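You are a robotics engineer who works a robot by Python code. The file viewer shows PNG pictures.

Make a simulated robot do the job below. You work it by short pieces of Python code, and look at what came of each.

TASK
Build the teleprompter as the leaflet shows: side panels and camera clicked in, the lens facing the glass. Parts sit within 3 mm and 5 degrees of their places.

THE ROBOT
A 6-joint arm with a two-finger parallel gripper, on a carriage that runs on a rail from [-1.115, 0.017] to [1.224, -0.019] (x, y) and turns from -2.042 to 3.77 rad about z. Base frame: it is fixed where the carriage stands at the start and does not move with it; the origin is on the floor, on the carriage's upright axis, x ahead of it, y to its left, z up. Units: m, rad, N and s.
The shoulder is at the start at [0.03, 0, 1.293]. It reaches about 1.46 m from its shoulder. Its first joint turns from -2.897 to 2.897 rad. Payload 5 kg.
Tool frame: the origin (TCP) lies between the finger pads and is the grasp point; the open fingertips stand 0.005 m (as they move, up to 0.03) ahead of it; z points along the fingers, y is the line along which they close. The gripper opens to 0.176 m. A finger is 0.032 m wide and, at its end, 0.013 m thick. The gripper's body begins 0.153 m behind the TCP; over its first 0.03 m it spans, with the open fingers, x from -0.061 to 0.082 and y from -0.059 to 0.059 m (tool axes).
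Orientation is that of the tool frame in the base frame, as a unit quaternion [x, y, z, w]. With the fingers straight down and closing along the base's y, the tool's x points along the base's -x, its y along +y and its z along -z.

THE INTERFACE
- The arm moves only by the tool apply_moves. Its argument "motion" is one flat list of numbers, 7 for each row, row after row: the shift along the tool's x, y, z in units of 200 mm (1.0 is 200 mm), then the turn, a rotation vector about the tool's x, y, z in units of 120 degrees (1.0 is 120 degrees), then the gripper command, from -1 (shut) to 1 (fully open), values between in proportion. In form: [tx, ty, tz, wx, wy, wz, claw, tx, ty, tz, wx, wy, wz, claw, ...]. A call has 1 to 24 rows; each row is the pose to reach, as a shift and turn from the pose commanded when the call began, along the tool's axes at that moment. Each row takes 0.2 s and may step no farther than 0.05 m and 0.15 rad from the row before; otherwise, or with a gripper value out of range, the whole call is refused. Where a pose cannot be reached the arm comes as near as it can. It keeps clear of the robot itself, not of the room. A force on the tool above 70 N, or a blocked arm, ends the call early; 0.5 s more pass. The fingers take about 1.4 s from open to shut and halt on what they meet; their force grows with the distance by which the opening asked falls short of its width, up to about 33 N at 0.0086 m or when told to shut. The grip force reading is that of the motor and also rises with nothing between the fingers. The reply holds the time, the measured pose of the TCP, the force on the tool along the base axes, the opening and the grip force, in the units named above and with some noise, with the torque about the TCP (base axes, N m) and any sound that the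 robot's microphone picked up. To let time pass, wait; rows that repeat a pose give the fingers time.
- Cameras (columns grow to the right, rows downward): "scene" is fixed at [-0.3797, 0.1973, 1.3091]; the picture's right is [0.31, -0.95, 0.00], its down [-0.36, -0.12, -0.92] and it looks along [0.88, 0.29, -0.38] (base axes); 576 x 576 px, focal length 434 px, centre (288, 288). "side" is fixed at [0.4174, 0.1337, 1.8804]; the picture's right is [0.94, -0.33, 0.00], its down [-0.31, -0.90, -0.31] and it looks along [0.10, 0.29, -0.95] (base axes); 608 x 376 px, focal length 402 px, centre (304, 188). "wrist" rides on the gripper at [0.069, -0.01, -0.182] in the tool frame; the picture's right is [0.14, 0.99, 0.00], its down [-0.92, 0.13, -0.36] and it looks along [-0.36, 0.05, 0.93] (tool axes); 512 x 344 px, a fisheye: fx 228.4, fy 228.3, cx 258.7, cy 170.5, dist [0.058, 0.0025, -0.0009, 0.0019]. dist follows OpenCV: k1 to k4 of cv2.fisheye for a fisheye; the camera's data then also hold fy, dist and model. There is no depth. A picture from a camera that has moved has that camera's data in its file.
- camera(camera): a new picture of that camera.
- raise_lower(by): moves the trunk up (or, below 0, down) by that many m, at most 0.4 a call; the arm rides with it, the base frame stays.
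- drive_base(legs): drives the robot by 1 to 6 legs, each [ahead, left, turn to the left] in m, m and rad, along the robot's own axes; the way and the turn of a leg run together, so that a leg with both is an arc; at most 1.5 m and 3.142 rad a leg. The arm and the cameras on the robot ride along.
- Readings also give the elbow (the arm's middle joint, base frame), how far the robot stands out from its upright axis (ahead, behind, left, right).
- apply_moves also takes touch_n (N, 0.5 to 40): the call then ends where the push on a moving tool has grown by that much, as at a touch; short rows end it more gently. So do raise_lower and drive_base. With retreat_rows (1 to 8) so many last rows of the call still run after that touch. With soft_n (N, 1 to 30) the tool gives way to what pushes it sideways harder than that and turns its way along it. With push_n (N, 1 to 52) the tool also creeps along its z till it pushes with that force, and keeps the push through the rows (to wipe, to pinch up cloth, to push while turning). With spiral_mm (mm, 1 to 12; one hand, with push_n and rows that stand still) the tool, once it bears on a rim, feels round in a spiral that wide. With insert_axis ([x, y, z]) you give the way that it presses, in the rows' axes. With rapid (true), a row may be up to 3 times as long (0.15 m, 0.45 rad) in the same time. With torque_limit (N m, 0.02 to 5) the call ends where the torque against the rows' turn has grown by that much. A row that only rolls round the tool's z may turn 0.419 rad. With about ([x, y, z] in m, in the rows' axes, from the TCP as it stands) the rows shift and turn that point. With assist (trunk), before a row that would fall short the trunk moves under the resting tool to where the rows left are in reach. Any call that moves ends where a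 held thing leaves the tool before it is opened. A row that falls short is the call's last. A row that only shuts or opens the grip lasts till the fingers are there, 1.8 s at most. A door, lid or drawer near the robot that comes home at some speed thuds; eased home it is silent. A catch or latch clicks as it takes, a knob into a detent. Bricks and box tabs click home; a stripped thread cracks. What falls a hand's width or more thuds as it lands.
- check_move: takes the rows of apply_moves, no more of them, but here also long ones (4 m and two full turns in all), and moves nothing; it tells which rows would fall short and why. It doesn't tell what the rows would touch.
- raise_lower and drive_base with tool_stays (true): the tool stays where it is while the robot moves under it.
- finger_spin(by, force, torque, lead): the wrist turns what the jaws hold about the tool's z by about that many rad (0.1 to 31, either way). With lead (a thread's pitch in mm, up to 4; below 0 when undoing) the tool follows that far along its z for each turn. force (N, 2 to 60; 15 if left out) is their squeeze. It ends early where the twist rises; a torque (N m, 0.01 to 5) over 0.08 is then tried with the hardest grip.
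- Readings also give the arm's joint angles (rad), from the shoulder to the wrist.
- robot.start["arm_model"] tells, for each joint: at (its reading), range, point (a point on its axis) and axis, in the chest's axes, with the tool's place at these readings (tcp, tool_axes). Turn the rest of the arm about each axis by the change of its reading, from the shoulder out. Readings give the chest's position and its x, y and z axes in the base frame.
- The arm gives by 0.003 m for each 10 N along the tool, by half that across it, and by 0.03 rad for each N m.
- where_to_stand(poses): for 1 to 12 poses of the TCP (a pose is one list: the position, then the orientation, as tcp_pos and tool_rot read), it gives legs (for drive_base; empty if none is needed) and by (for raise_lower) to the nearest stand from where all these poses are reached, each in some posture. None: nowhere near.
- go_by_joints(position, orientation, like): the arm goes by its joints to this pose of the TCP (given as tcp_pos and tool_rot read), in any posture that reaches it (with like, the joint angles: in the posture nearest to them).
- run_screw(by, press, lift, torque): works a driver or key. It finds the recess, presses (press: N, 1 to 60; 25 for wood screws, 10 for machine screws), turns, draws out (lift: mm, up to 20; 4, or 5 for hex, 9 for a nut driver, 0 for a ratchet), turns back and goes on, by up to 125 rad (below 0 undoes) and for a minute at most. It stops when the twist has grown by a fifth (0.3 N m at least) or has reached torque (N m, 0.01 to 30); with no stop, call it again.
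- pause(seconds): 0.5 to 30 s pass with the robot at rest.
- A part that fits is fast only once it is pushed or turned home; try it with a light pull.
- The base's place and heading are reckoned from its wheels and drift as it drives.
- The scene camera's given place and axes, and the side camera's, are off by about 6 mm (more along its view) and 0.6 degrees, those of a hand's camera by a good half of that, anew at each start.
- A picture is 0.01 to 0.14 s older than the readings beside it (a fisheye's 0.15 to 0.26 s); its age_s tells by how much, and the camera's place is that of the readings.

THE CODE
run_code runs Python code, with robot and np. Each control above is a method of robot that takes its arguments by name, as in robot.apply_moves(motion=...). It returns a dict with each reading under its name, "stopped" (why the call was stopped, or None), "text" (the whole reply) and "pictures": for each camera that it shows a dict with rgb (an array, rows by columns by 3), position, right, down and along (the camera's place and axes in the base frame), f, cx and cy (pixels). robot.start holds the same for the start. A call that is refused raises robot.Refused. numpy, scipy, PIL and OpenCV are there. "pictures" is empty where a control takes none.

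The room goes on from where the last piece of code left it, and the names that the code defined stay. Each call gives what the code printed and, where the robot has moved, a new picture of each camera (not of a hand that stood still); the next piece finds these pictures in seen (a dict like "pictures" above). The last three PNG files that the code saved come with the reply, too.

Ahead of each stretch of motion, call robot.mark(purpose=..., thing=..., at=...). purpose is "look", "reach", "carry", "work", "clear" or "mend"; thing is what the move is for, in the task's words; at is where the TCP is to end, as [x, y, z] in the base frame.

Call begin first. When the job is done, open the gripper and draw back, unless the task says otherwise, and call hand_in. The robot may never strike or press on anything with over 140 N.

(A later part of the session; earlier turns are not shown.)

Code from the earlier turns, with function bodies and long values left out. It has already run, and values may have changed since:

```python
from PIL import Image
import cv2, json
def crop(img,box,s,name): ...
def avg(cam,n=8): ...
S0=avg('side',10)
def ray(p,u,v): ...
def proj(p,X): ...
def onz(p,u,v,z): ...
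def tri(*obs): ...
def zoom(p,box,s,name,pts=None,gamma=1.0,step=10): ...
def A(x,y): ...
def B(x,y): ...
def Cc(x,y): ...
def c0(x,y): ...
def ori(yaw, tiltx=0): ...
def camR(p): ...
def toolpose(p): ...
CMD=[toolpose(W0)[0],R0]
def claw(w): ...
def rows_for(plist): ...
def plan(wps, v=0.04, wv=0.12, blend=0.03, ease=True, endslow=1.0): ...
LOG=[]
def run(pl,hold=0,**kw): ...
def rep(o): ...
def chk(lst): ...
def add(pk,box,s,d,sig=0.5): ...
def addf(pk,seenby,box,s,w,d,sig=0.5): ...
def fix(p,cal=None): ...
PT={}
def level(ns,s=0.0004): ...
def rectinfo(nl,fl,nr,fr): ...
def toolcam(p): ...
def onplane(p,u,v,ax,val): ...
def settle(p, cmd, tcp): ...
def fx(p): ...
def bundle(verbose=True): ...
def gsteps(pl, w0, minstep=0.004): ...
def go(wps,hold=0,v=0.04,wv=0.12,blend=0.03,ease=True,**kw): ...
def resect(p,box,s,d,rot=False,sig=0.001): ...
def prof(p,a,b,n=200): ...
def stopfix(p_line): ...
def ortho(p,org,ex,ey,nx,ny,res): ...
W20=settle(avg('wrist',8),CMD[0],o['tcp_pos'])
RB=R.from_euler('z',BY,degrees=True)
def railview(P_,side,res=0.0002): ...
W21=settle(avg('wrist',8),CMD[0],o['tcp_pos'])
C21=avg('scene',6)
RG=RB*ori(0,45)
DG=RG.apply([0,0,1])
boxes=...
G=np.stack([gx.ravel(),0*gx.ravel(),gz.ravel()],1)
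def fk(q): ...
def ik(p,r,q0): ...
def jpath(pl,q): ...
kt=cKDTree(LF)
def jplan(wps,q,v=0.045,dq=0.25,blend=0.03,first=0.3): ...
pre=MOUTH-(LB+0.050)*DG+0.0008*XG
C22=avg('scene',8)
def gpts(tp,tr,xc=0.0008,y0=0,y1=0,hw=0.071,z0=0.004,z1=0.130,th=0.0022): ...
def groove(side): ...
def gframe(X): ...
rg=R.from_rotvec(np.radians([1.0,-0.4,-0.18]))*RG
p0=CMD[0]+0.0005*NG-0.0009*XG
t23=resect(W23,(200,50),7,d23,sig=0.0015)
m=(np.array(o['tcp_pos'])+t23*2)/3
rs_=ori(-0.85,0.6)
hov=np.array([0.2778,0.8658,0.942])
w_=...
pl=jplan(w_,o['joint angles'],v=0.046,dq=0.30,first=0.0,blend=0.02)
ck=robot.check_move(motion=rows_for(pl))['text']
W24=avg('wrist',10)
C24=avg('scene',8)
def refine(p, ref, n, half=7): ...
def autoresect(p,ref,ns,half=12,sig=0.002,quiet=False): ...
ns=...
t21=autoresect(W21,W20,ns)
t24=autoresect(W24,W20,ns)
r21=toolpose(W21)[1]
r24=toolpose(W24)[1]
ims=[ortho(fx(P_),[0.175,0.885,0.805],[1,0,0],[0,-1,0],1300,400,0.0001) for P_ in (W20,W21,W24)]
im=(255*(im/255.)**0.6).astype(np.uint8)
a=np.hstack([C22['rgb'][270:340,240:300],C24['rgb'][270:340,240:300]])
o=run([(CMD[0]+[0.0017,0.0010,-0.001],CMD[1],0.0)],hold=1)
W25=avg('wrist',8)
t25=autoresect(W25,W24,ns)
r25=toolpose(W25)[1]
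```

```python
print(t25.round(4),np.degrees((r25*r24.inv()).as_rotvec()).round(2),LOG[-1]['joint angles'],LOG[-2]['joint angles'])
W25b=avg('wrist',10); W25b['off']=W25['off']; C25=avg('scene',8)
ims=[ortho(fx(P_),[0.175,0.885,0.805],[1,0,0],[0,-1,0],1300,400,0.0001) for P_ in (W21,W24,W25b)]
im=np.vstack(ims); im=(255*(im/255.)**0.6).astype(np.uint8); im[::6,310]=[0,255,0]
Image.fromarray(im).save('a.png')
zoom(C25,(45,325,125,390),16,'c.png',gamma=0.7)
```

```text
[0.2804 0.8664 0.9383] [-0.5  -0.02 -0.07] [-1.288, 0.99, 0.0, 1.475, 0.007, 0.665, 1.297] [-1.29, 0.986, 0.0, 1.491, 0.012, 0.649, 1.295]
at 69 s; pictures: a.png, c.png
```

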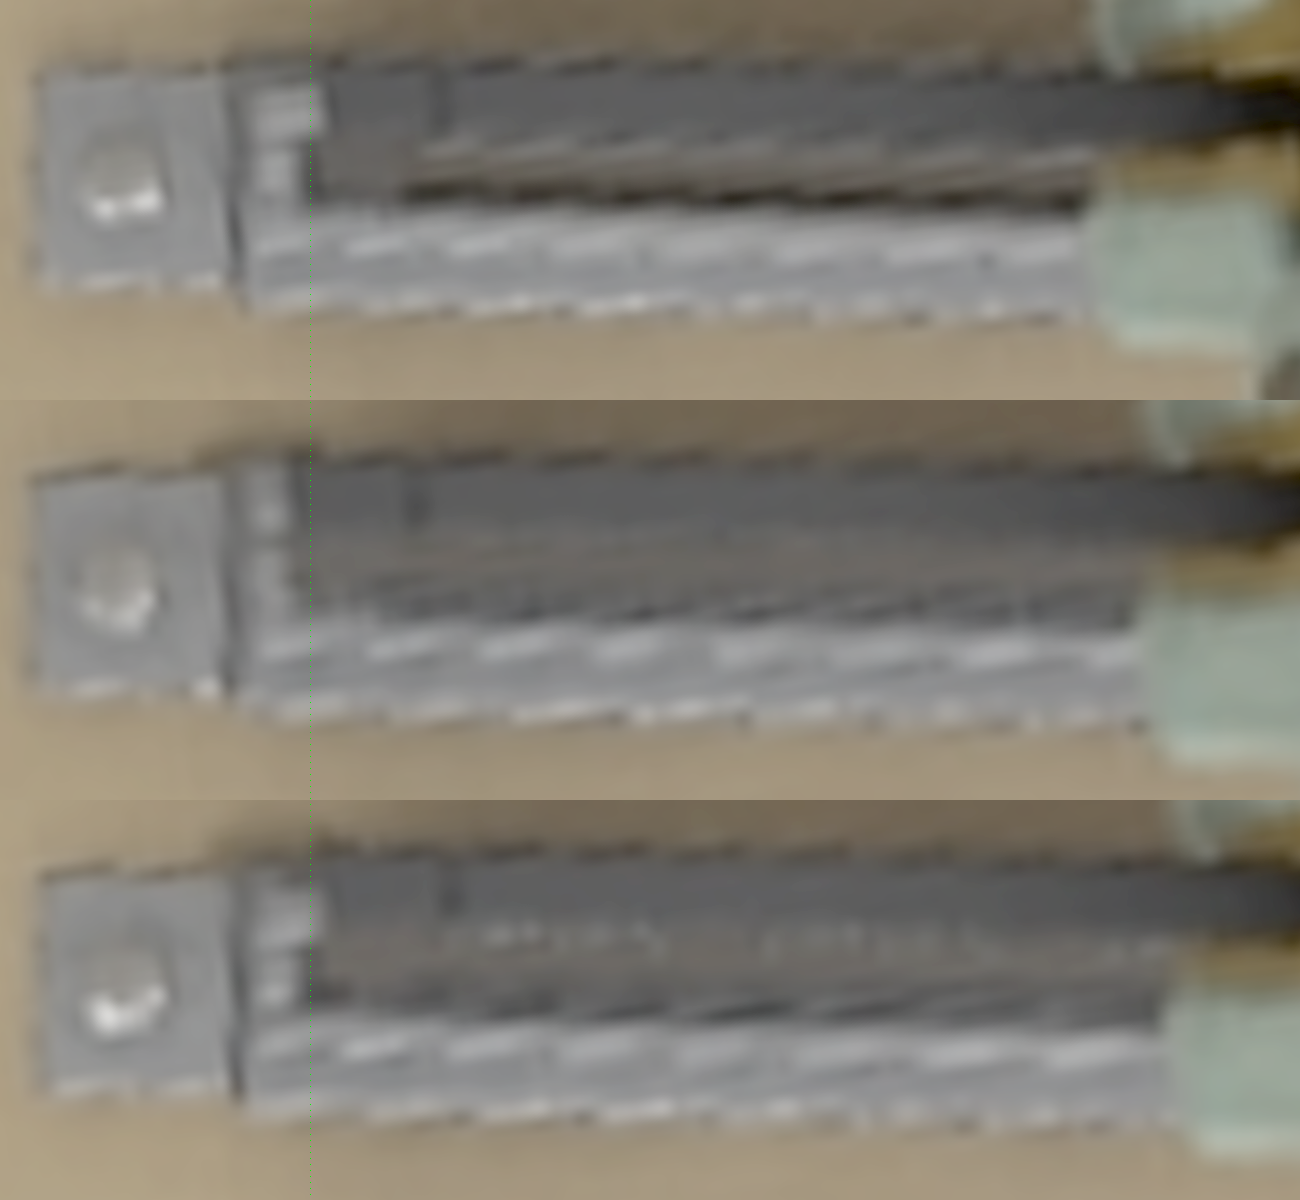

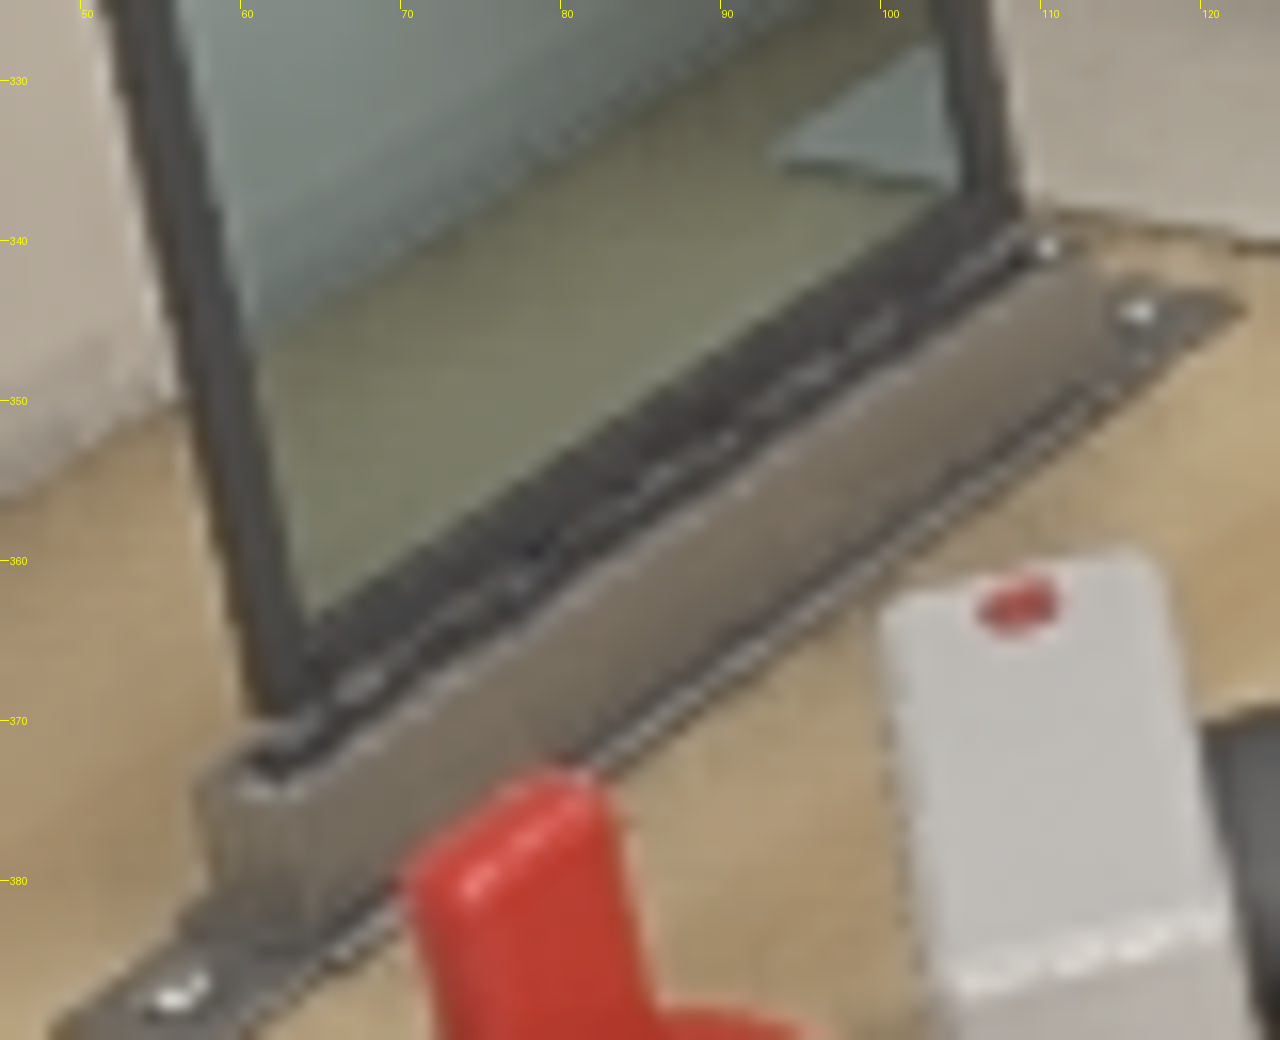

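```python
p=CMD[0]+[-0.0004,0,0]; rr=CMD[1]; z0=p[2]
o=run([(p+[0,0,-d],rr,0.0) for d in (0.002,0.005,0.009,0.014,0.019,0.023,0.026,0.028)],touch_n=3)
if o['stopped']:
    zz=(CMD[0][2]+o['tcp_pos'][2])/2+0.002; CMD[0]=np.array([p[0],p[1],zz]); CMD[1]=rr
rep(o)
```

```text
STOPPED stopped in row 5: the force on the tool changed by as much as was asked; the commanded pose now lies on the row's line, as far along as the tool got
t: 70.5
tcp_pos: [0.283, 0.8654, 0.932]
tool_rot: [0.009, 1.0, 0.005, -0.001]
force: [0.4, 0.7, -0.1]
torque: [-0.03, 0.0, -0.02]
grip_width: 0.0048
gripper_force: 29.6
joint angles: [-1.286, 1.0, 0.0, 1.471, 0.007, 0.663, 1.297]
elbow: [0.1884, 0.5458, 1.6035]
joints allow a turn about the tool's z of: [1.571, -4.189]
trunk travel left (down, up): [-0.26, 0.09]
robot x, y, heading: [0.002, -0.0037, -0.004]
stands out: [1.456, 1.347, 0.93, 0.247]
chest position: [-0.0005, 0.0008, 1.2931]
chest axes: [[1.0, 0.0, 0.0001], [0.0, 1.0, 0.0], [-0.0001, 0.0, 1.0]]
stopped in row 5: the force on the tool changed by as much as was asked; the commanded pose now lies on the row's line, as far along as the tool got
camTCP [0.282  0.865  0.9319] cmd [0.2791 0.8668 0.934 ] rot err deg [-0.23  0.04  0.11]
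at 71 s; pictures: scene, wrist, side
```

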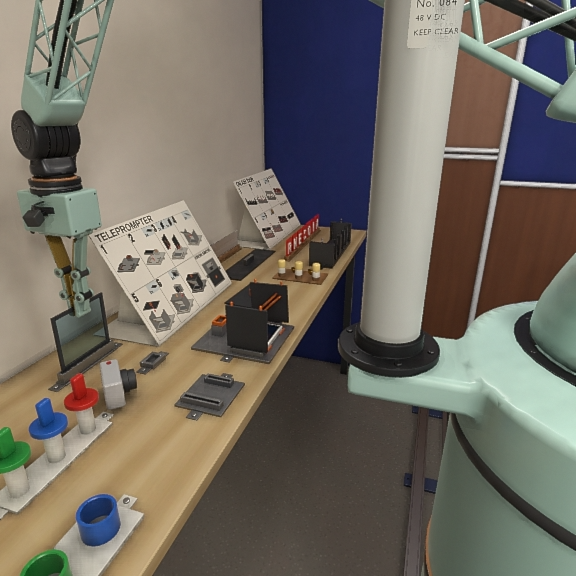

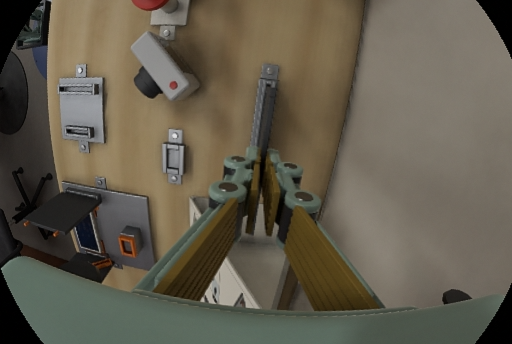

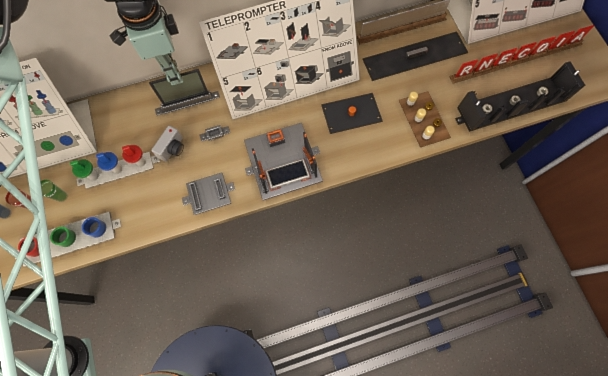

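```python
def where(ref,ns,n=6,half=12):
    w=avg('wrist',n); t=autoresect(w,ref,ns,half=half); return w,t,toolpose(w)[1]
def gb(t,r): print('tcp',t.round(4),'bottom',(t+r.apply([0.071,-0.0014,0.13])).round(4),(t+r.apply([-0.071,-0.0014,0.13])).round(4))
w,t,r=where(W24,ns); gb(t,r)
o=robot.pause(seconds=1.0); print(o['tcp_pos'],o['joint angles'],o.get('mean force'))
W26,t,r=where(W24,ns); gb(t,r)
```

```text
['glass screwL', 'sock screwL', 'sock screwR', 'rack screwL', 'rack screwR', 'base screwL', 'cam button', 'base far-left', 'cam top fl']
off [-0.3  0.2  1.4] res px [ 0.2  0.1 -0.   0.1 -0.   0.3  0.1 -0.2  0.1 -0.2 -0.1 -0.4 -0.1  0.1
  0.1  0.1 -0.2  0. ]
tcp [0.2817 0.8652 0.9334] bottom [0.2106 0.8656 0.8034] [0.3526 0.8637 0.8033]
[0.2829, 0.8655, 0.932] [-1.286, 1.0, 0.0, 1.471, 0.007, 0.663, 1.297] [-0.89, -0.26, 0.12]
['glass screwL', 'sock screwL', 'sock screwR', 'rack screwL', 'rack screwR', 'base screwL', 'cam button', 'base far-left', 'cam top fl']
off [-0.   0.7  1. ] res px [ 0.  -0.1  0.   0.   0.   0.4  0.2 -0.   0.1  0.  -0.1 -0.3  0.  -0.1
 -0.1  0.1 -0.   0.1]
tcp [0.2819 0.8657 0.9328] bottom [0.2108 0.8662 0.8029] [0.3528 0.8643 0.8027]
at 72 s; pictures: scene, wrist, side
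```

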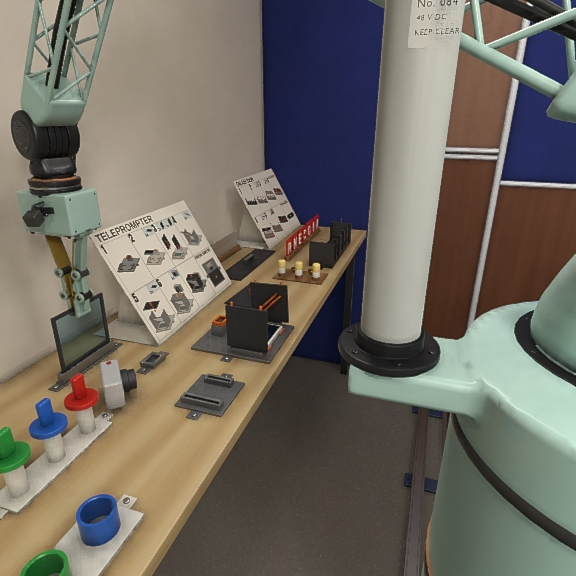

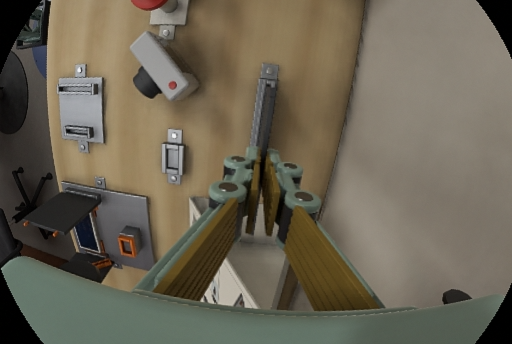

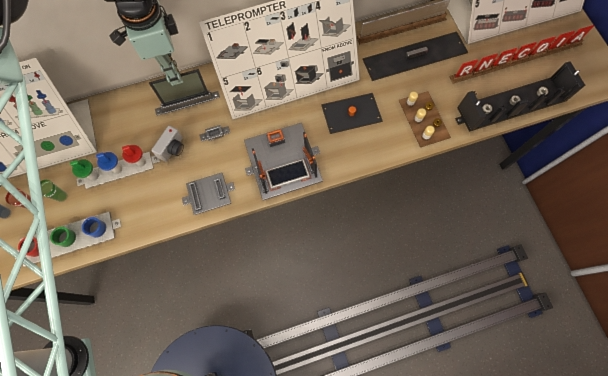

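```python
CMD[0]=np.array([0.2818,0.8655,0.933]); p=CMD[0].copy()
o=run([(p+np.array([-0.0028,0.0009,0])*f+[0,0,-0.0006*g],rr,0.0) for f,g in ((0.25,0),(0.5,0.5),(0.75,1),(1,1))],hold=2); print(o['tcp_pos'],o['joint angles'],o.get('mean force'),o['torque'])
W26,t,r=where(W24,ns); gb(t,r)
```

```text
[0.2775, 0.8669, 0.9317] [-1.292, 1.0, 0.0, 1.471, 0.003, 0.661, 1.304] [0.46, -0.04, -0.44] [-0.07, -0.01, 0.0]
['glass screwL', 'sock screwL', 'sock screwR', 'rack screwL', 'rack screwR', 'base screwL', 'cam button', 'base far-left', 'cam top fl']
off [1.2 0.5 1.5] res px [-0.2 -0.3  0.  -0.1  0.1  0.2  0.3  0.2  0.1 -0.  -0.1  0.2 -0.1 -0.3
  0.1  0.4  0.   0. ]
tcp [0.2789 0.8669 0.9327] bottom [0.2079 0.8676 0.8027] [0.3499 0.8655 0.8027]
at 73 s; pictures: scene, wrist, side
```

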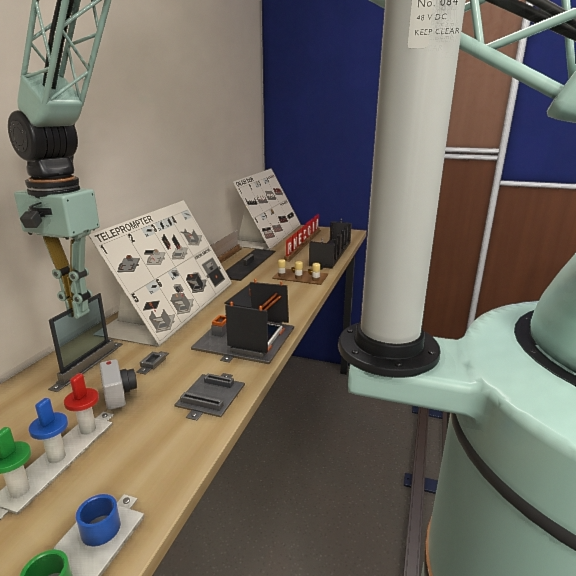

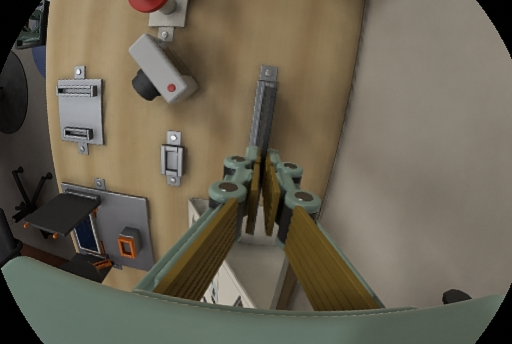

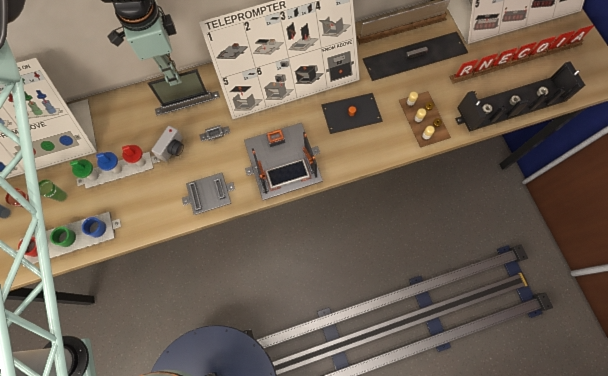

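```python
p=CMD[0].copy()
o=run([(p+[0,0,-d],rr,0.0) for d in (0.002,0.005,0.009,0.013,0.016,0.0185,0.0205)],touch_n=3.5)
if o['stopped']: CMD[0]=np.array([p[0],p[1],(CMD[0][2]+o['tcp_pos'][2])/2+0.0008]); CMD[1]=rr
print(o['text']); W27,t,r=where(W24,ns); gb(t,r)
```

```text
STOPPED stopped in row 3: the force on the tool changed by as much as was asked; the commanded pose now lies on the row's line, as far along as the tool got
t: 73.9
tcp_pos: [0.278, 0.8669, 0.9312]
tool_rot: [0.007, 1.0, 0.004, 0.002]
force: [1.4, 0.2, -0.5]
torque: [0.01, 0.21, -0.01]
grip_width: 0.0048
gripper_force: 29.5
joint angles: [-1.293, 1.0, 0.0, 1.473, -0.005, 0.658, 1.312]
elbow: [0.1863, 0.5485, 1.6051]
joints allow a turn about the tool's z of: [1.571, -4.189]
trunk travel left (down, up): [-0.26, 0.09]
robot x, y, heading: [0.002, -0.0037, -0.004]
stands out: [1.456, 1.347, 0.931, 0.247]
chest position: [-0.0004, 0.0008, 1.2931]
chest axes: [[1.0, 0.0001, 0.0], [-0.0001, 1.0, -0.0001], [0.0, 0.0001, 1.0]]
stopped in row 3: the force on the tool changed by as much as was asked; the commanded pose now lies on the row's line, as far along as the tool got
['glass screwL', 'sock screwL', 'sock screwR', 'rack screwL', 'rack screwR', 'base screwL', 'cam button', 'base far-left', 'cam top fl']
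off [ 0.4 -0.   0.5] res px [-0.  -0.2  0.  -0.1  0.1  0.2  0.   0.   0.1 -0.   0.1 -0.1 -0.1  0.1
  0.2  0.1 -0.2 -0. ]
tcp [0.2781 0.8665 0.9319] bottom [0.2079 0.8669 0.8015] [0.3499 0.8651 0.8024]
at 74 s; pictures: scene, wrist, side
```

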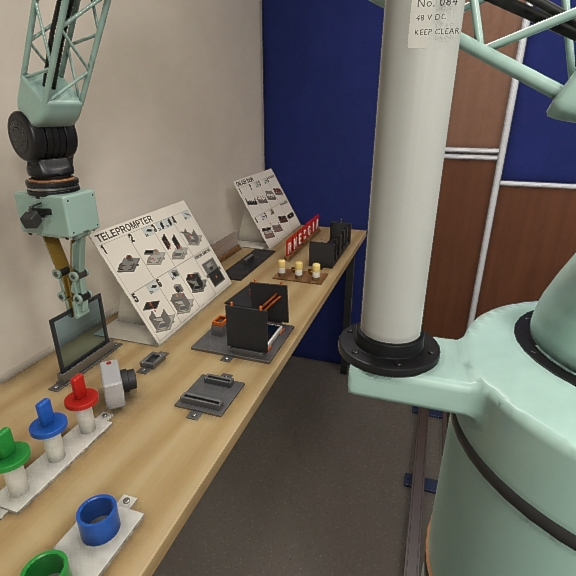

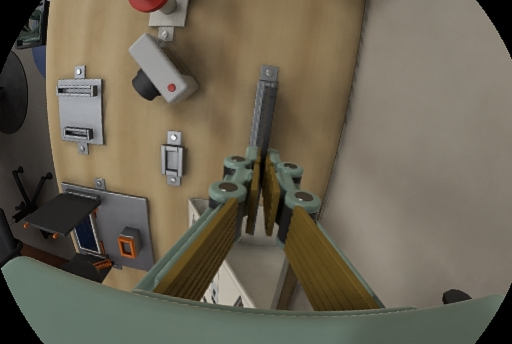

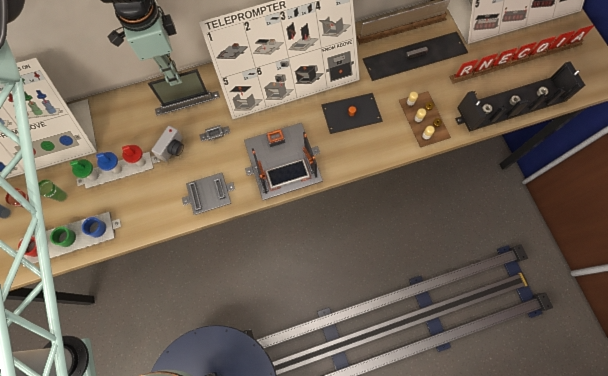

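```python
W27b=avg('wrist',12); W27b['off']=W27['off']; C27=avg('scene',12); S27=avg('side',12)
a=np.hstack([P_['rgb'][215:245,238:268] for P_ in (W21,W24,W27b)]); b=np.hstack([P_['rgb'][76:106,255:285] for P_ in (W21,W24,W27b)])
zoom(np.vstack([b,a]),(0,0,90,60),16,'a.png',gamma=0.6,step=5)
a=np.hstack([P_['rgb'][325:355,92:125] for P_ in (C21,C25,C27)]); b=np.hstack([P_['rgb'][358:388,48:81] for P_ in (C21,C25,C27)])
zoom(np.vstack([a,b]),(0,0,99,60),15,'b.png',gamma=0.6,step=1000)
a=np.vstack([P_['rgb'][60:120,140:230] for P_ in (S0,S27)]); zoom(a,(0,0,90,120),11,'c.png',gamma=0.7,step=1000)
```

```text
at 74 s; pictures: a.png, b.png, c.png
```

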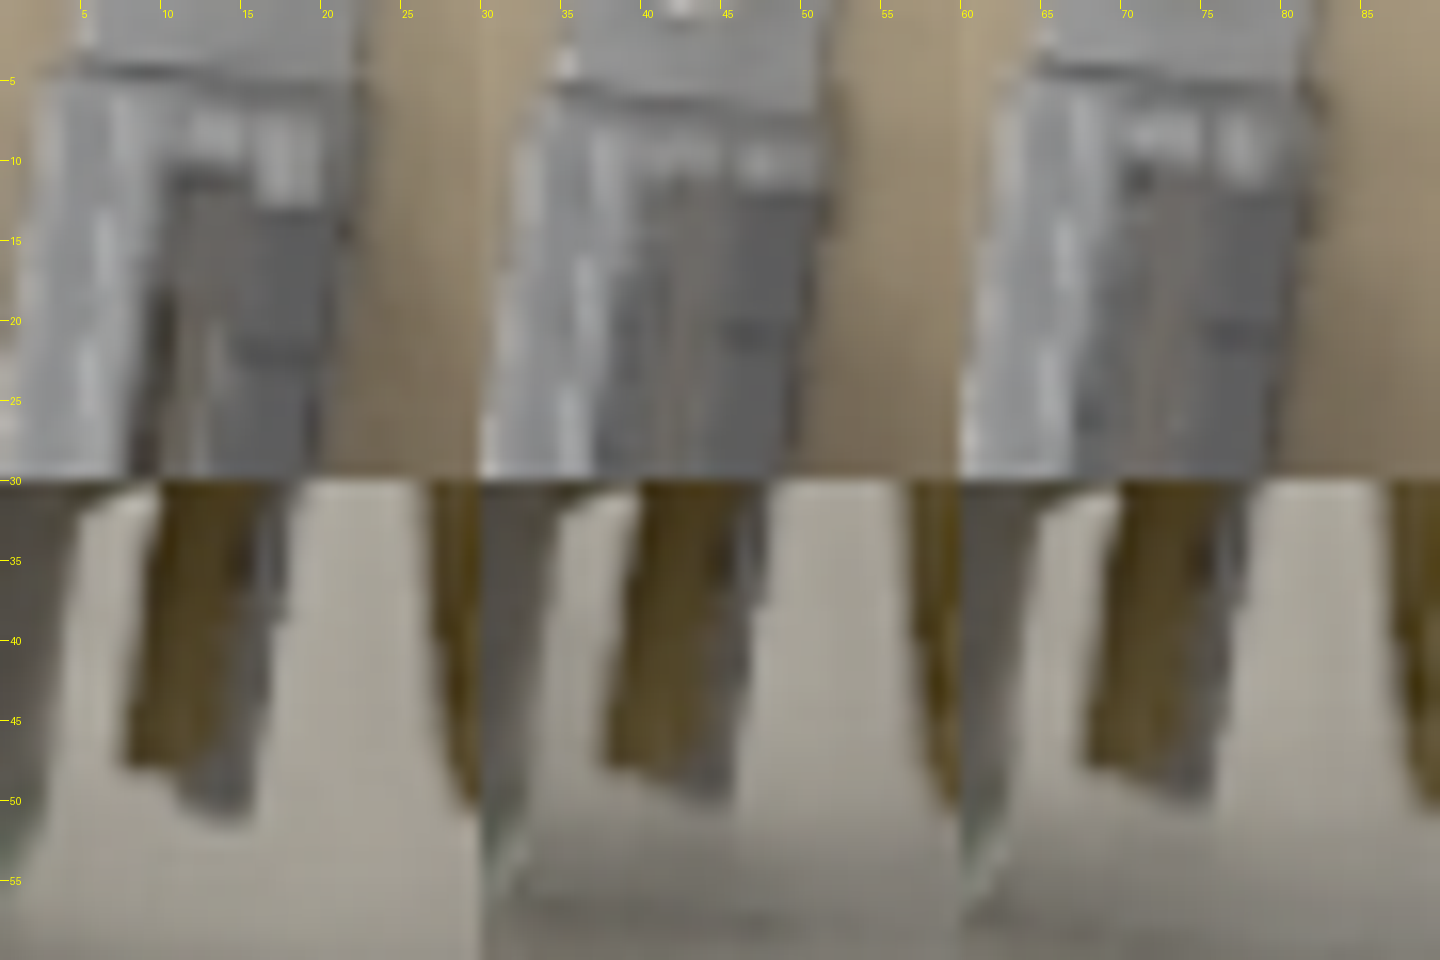

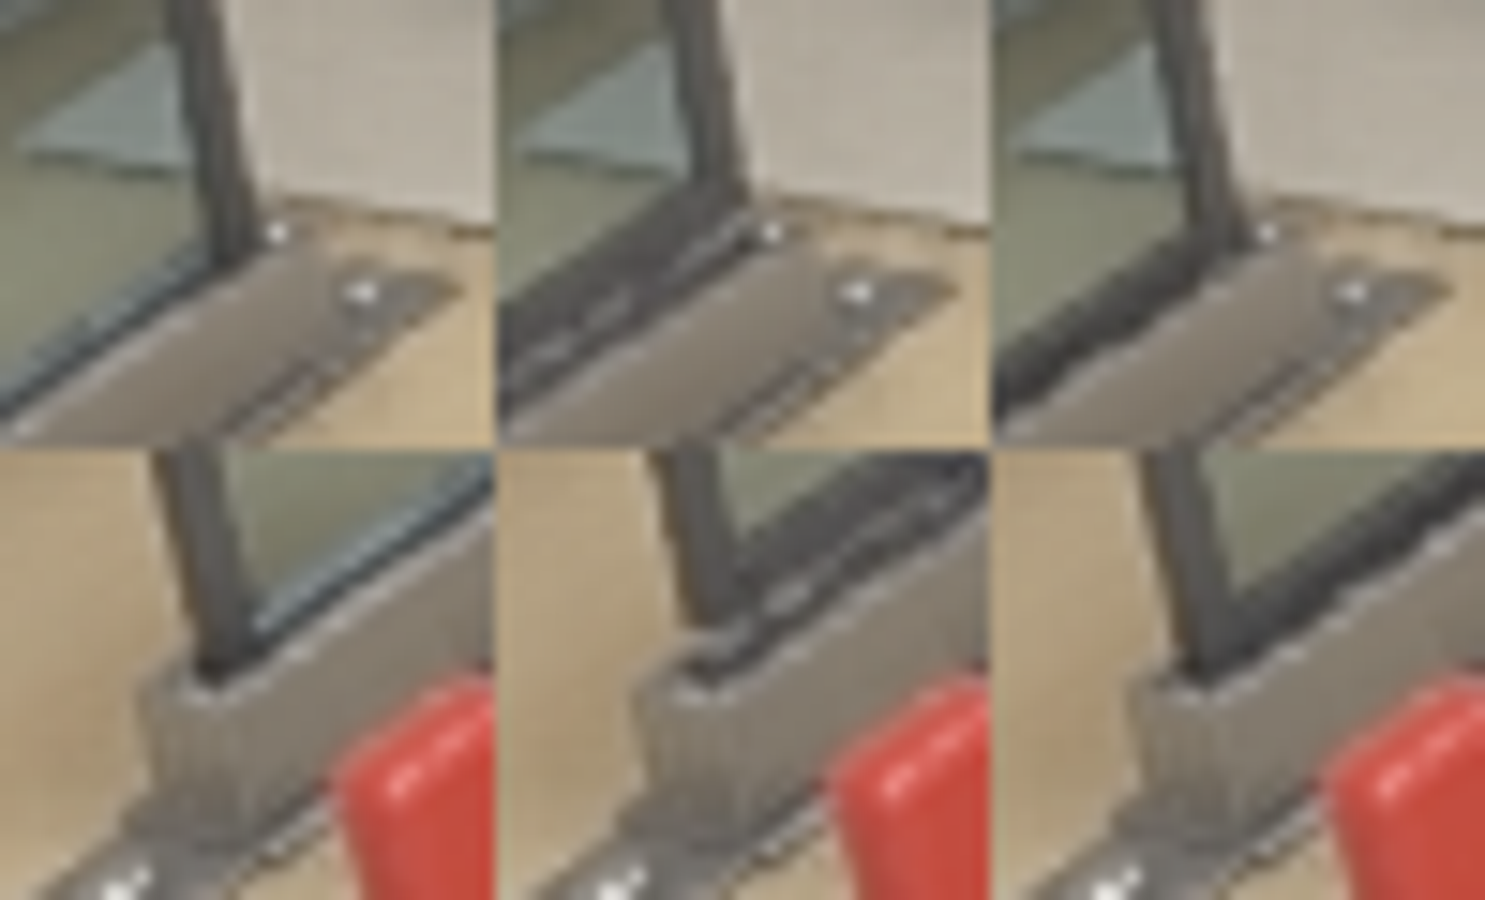

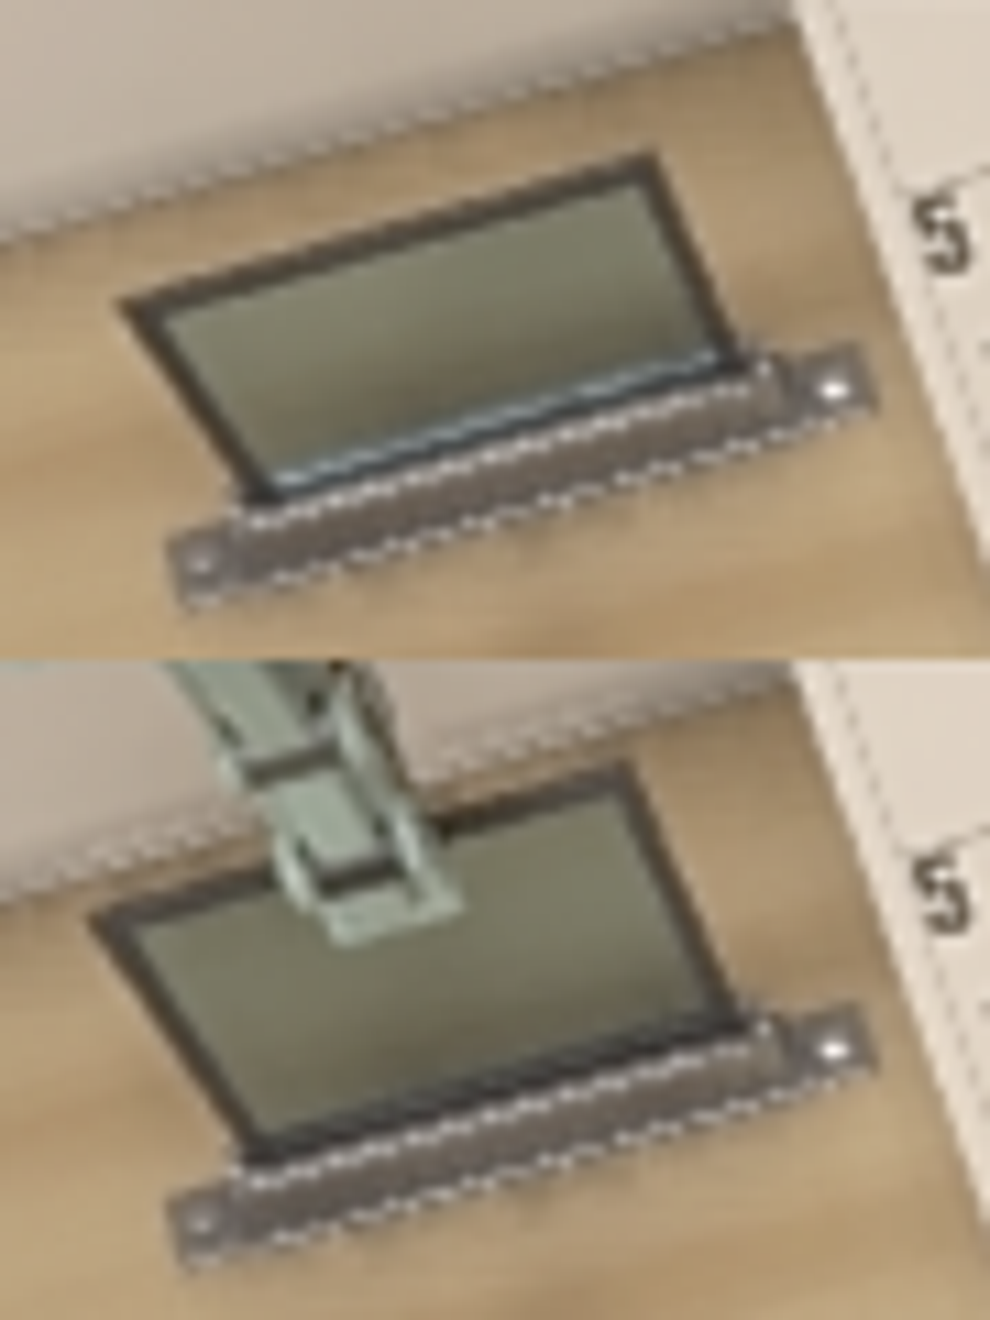

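```python
p=CMD[0].copy(); q=p+[0.0004,-0.0017,0]
o=run([(p+(q-p)*f+[0,0,0.0004],rr,0.0) for f in (0.4,0.8,1.0)]+[(q+[0,0,-d],rr,0.0) for d in (0.0008,0.003,0.007,0.011,0.015,0.018,0.0205)],touch_n=3.5)
if o['stopped']: CMD[0]=np.array([q[0],q[1],(CMD[0][2]+o['tcp_pos'][2])/2+0.0008]); CMD[1]=rr
print(o['text']); W28,t,r=where(W24,ns); gb(t,r)
zoom(W28,(250,70,290,120),20,'a.png',gamma=0.6,step=5)
```

```text
STOPPED stopped in row 6: the force on the tool changed by as much as was asked; the commanded pose now lies on the row's line, as far along as the tool got
t: 75.5
tcp_pos: [0.2775, 0.8653, 0.9304]
tool_rot: [0.007, 1.0, 0.007, -0.002]
force: [1.2, 0.0, -2.0]
torque: [-0.02, 0.14, 0.0]
grip_width: 0.0048
gripper_force: 30.1
joint angles: [-1.29, 0.998, 0.0, 1.478, 0.009, 0.653, 1.297]
elbow: [0.1873, 0.5496, 1.608]
joints allow a turn about the tool's z of: [1.571, -4.189]
trunk travel left (down, up): [-0.26, 0.09]
robot x, y, heading: [0.002, -0.0037, -0.004]
stands out: [1.456, 1.347, 0.928, 0.247]
chest position: [-0.0003, 0.0009, 1.2931]
chest axes: [[1.0, 0.0001, -0.0001], [-0.0001, 1.0, -0.0001], [0.0001, 0.0001, 1.0]]
stopped in row 6: the force on the tool changed by as much as was asked; the commanded pose now lies on the row's line, as far along as the tool got
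['glass screwL', 'sock screwL', 'sock screwR', 'rack screwL', 'rack screwR', 'base screwL', 'cam button', 'base far-left', 'cam top fl']
off [-0.9  0.3  1.6] res px [ 0.1 -0.1 -0.  -0.   0.   0.1  0.   0.   0.2  0.1 -0.  -0.2 -0.1  0.
  0.1  0.1 -0.1 -0.1]
tcp [0.2784 0.8652 0.9319] bottom [0.2073 0.8665 0.802 ] [0.3493 0.8647 0.8019]
at 76 s; pictures: scene, wrist, side, a.png
```

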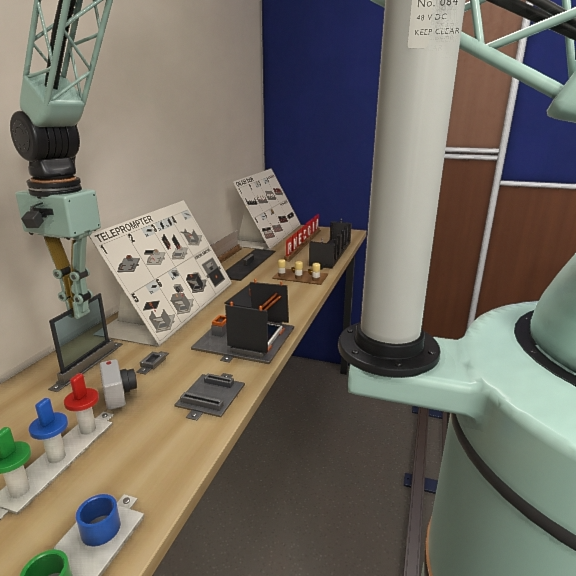

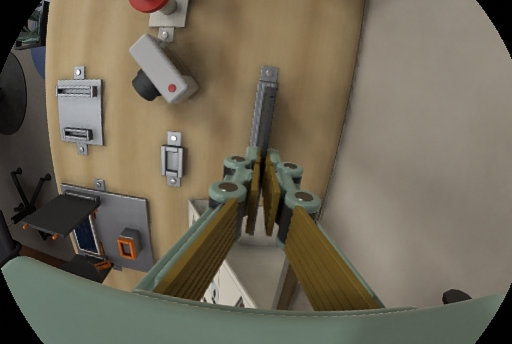

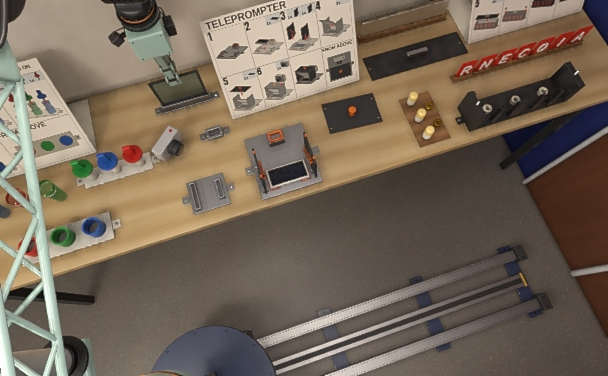

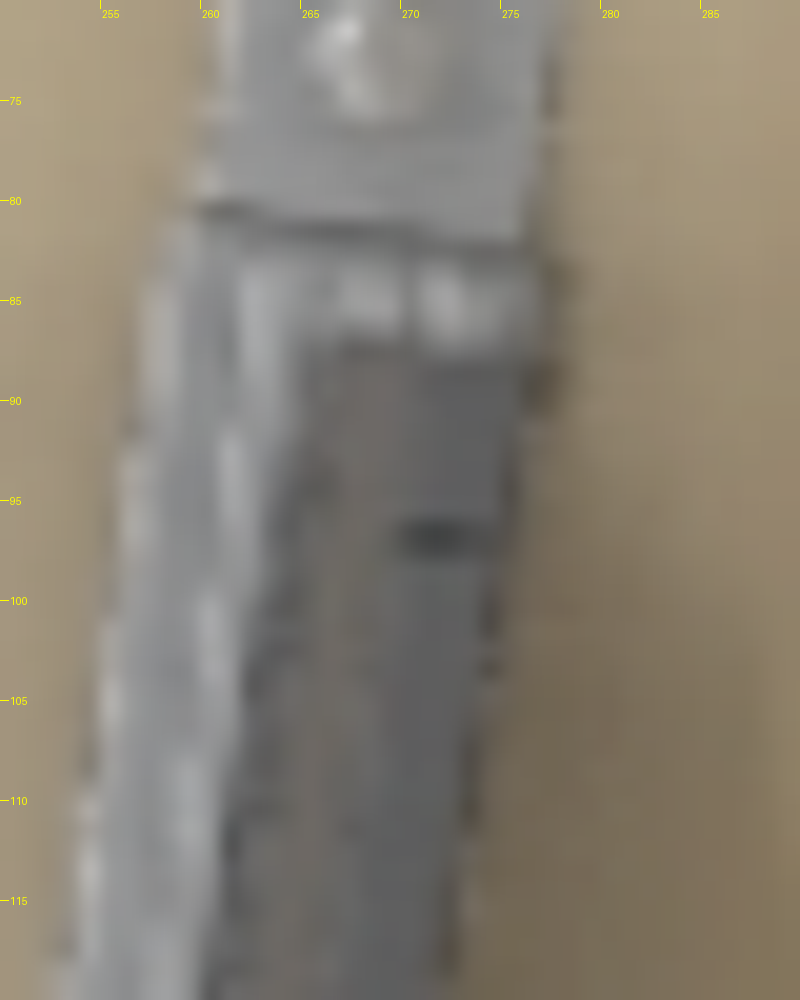

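```python
p=CMD[0].copy()
o=robot.apply_moves(motion=rows_for([(p+[0.0003*i,0,0],rr,0.0) for i in (1,2,3,4,5,6,7,7,7)]),push_n=2.5); LOG.append(o)
print(o['text']); W28,t,r=where(W24,ns); gb(t,r)
CMD[0]=np.array([p[0]+0.0021,p[1],t[2]])
zoom(W28,(250,70,290,120),20,'a.png',gamma=0.6,step=5)
```

```text
t: 77.8
tcp_pos: [0.2798, 0.8643, 0.9236]
tool_rot: [0.007, 1.0, 0.007, -0.004]
force: [0.1, -0.2, -0.8]
mean force: [0.31, 0.16, -1.02]
torque: [0.02, -0.02, 0.02]
grip_width: 0.0048
gripper_force: 29.9
joint angles: [-1.286, 1.009, 0.0, 1.477, 0.017, 0.646, 1.286]
elbow: [0.1899, 0.5495, 1.6011]
joints allow a turn about the tool's z of: [1.571, -4.189]
trunk travel left (down, up): [-0.26, 0.09]
robot x, y, heading: [0.002, -0.0037, -0.004]
stands out: [1.456, 1.347, 0.928, 0.247]
chest position: [-0.0004, 0.0008, 1.2931]
chest axes: [[1.0, 0.0, 0.0], [0.0, 1.0, -0.0001], [0.0, 0.0001, 1.0]]
['glass screwL', 'sock screwL', 'sock screwR', 'rack screwL', 'rack screwR', 'base screwL', 'cam button', 'base far-left', 'cam top fl']
off [-0.1  0.9  0.6] res px [-0.1 -0.2  0.  -0.1  0.1  0.1  0.1  0.   0.2  0.1 -0.  -0.  -0.1 -0.1
  0.2  0.1 -0.1 -0. ]
tcp [0.2803 0.8652 0.9241] bottom [0.2087 0.8665 0.7945] [0.3506 0.8646 0.7937]
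at 78 s; pictures: scene, wrist, side, a.png
```

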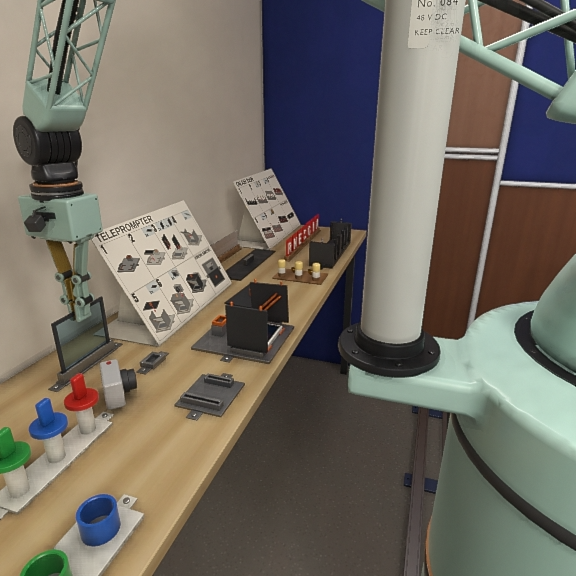

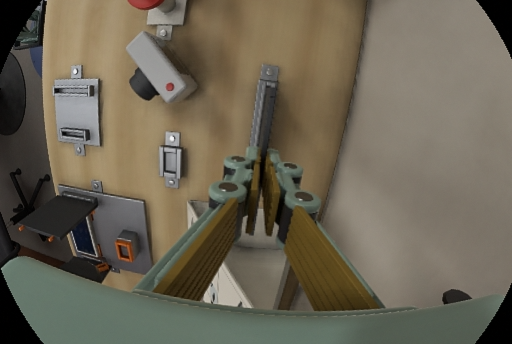

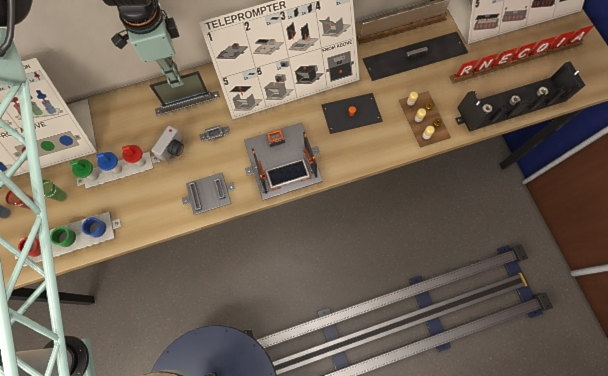

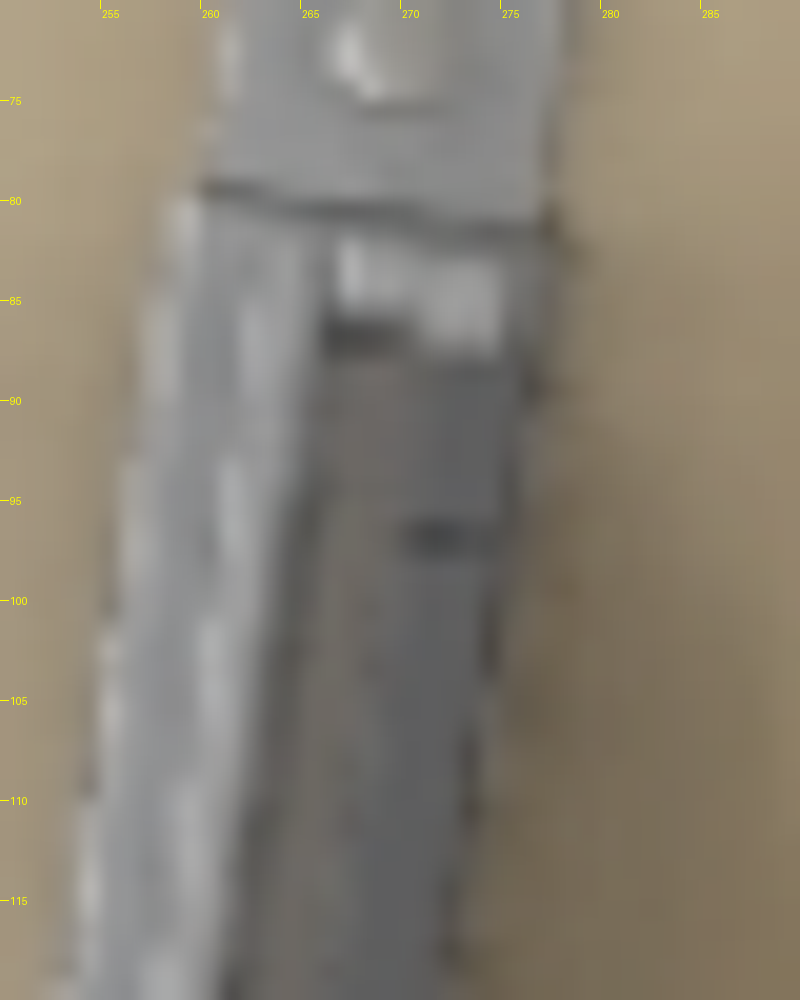

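```python
p=CMD[0].copy()
o=run([(p+[0,0,-d],rr,0.0) for d in (0.003,0.006,0.0085,0.0105)],touch_n=3)
if o['stopped']: CMD[0]=np.array([p[0],p[1],(CMD[0][2]+o['tcp_pos'][2])/2+0.0008]); CMD[1]=rr
print(o['tcp_pos'],o['force'])
o=run([(CMD[0],rr,0.026)],hold=1); print(o['grip_width'],o['force'],o.get('heard'))
C29=avg('scene',10); S29=avg('side',10)
zoom(C29,(240,270,300,335),18,'a.png',gamma=0.6,step=5,pts=proj(fx(C29),np.array([PT[n] for n in PT if n.startswith('PR')])))
zoom(S29,(290,125,330,185),20,'b.png',gamma=0.6,step=5,pts=proj(fx(S29),np.array([PT[n] for n in PT if n.startswith('PR')])))
```

```text
STOPPED stopped in row 4: the force on the tool changed by as much as was asked; the commanded pose now lies on the row's line, as far along as the tool got
[0.2807, 0.8644, 0.9135] [-0.3, 0.6, 0.8]
0.0258 [-0.6, -0.2, 0.8] None
at 80 s; pictures: scene, wrist, side, a.png, b.png
```

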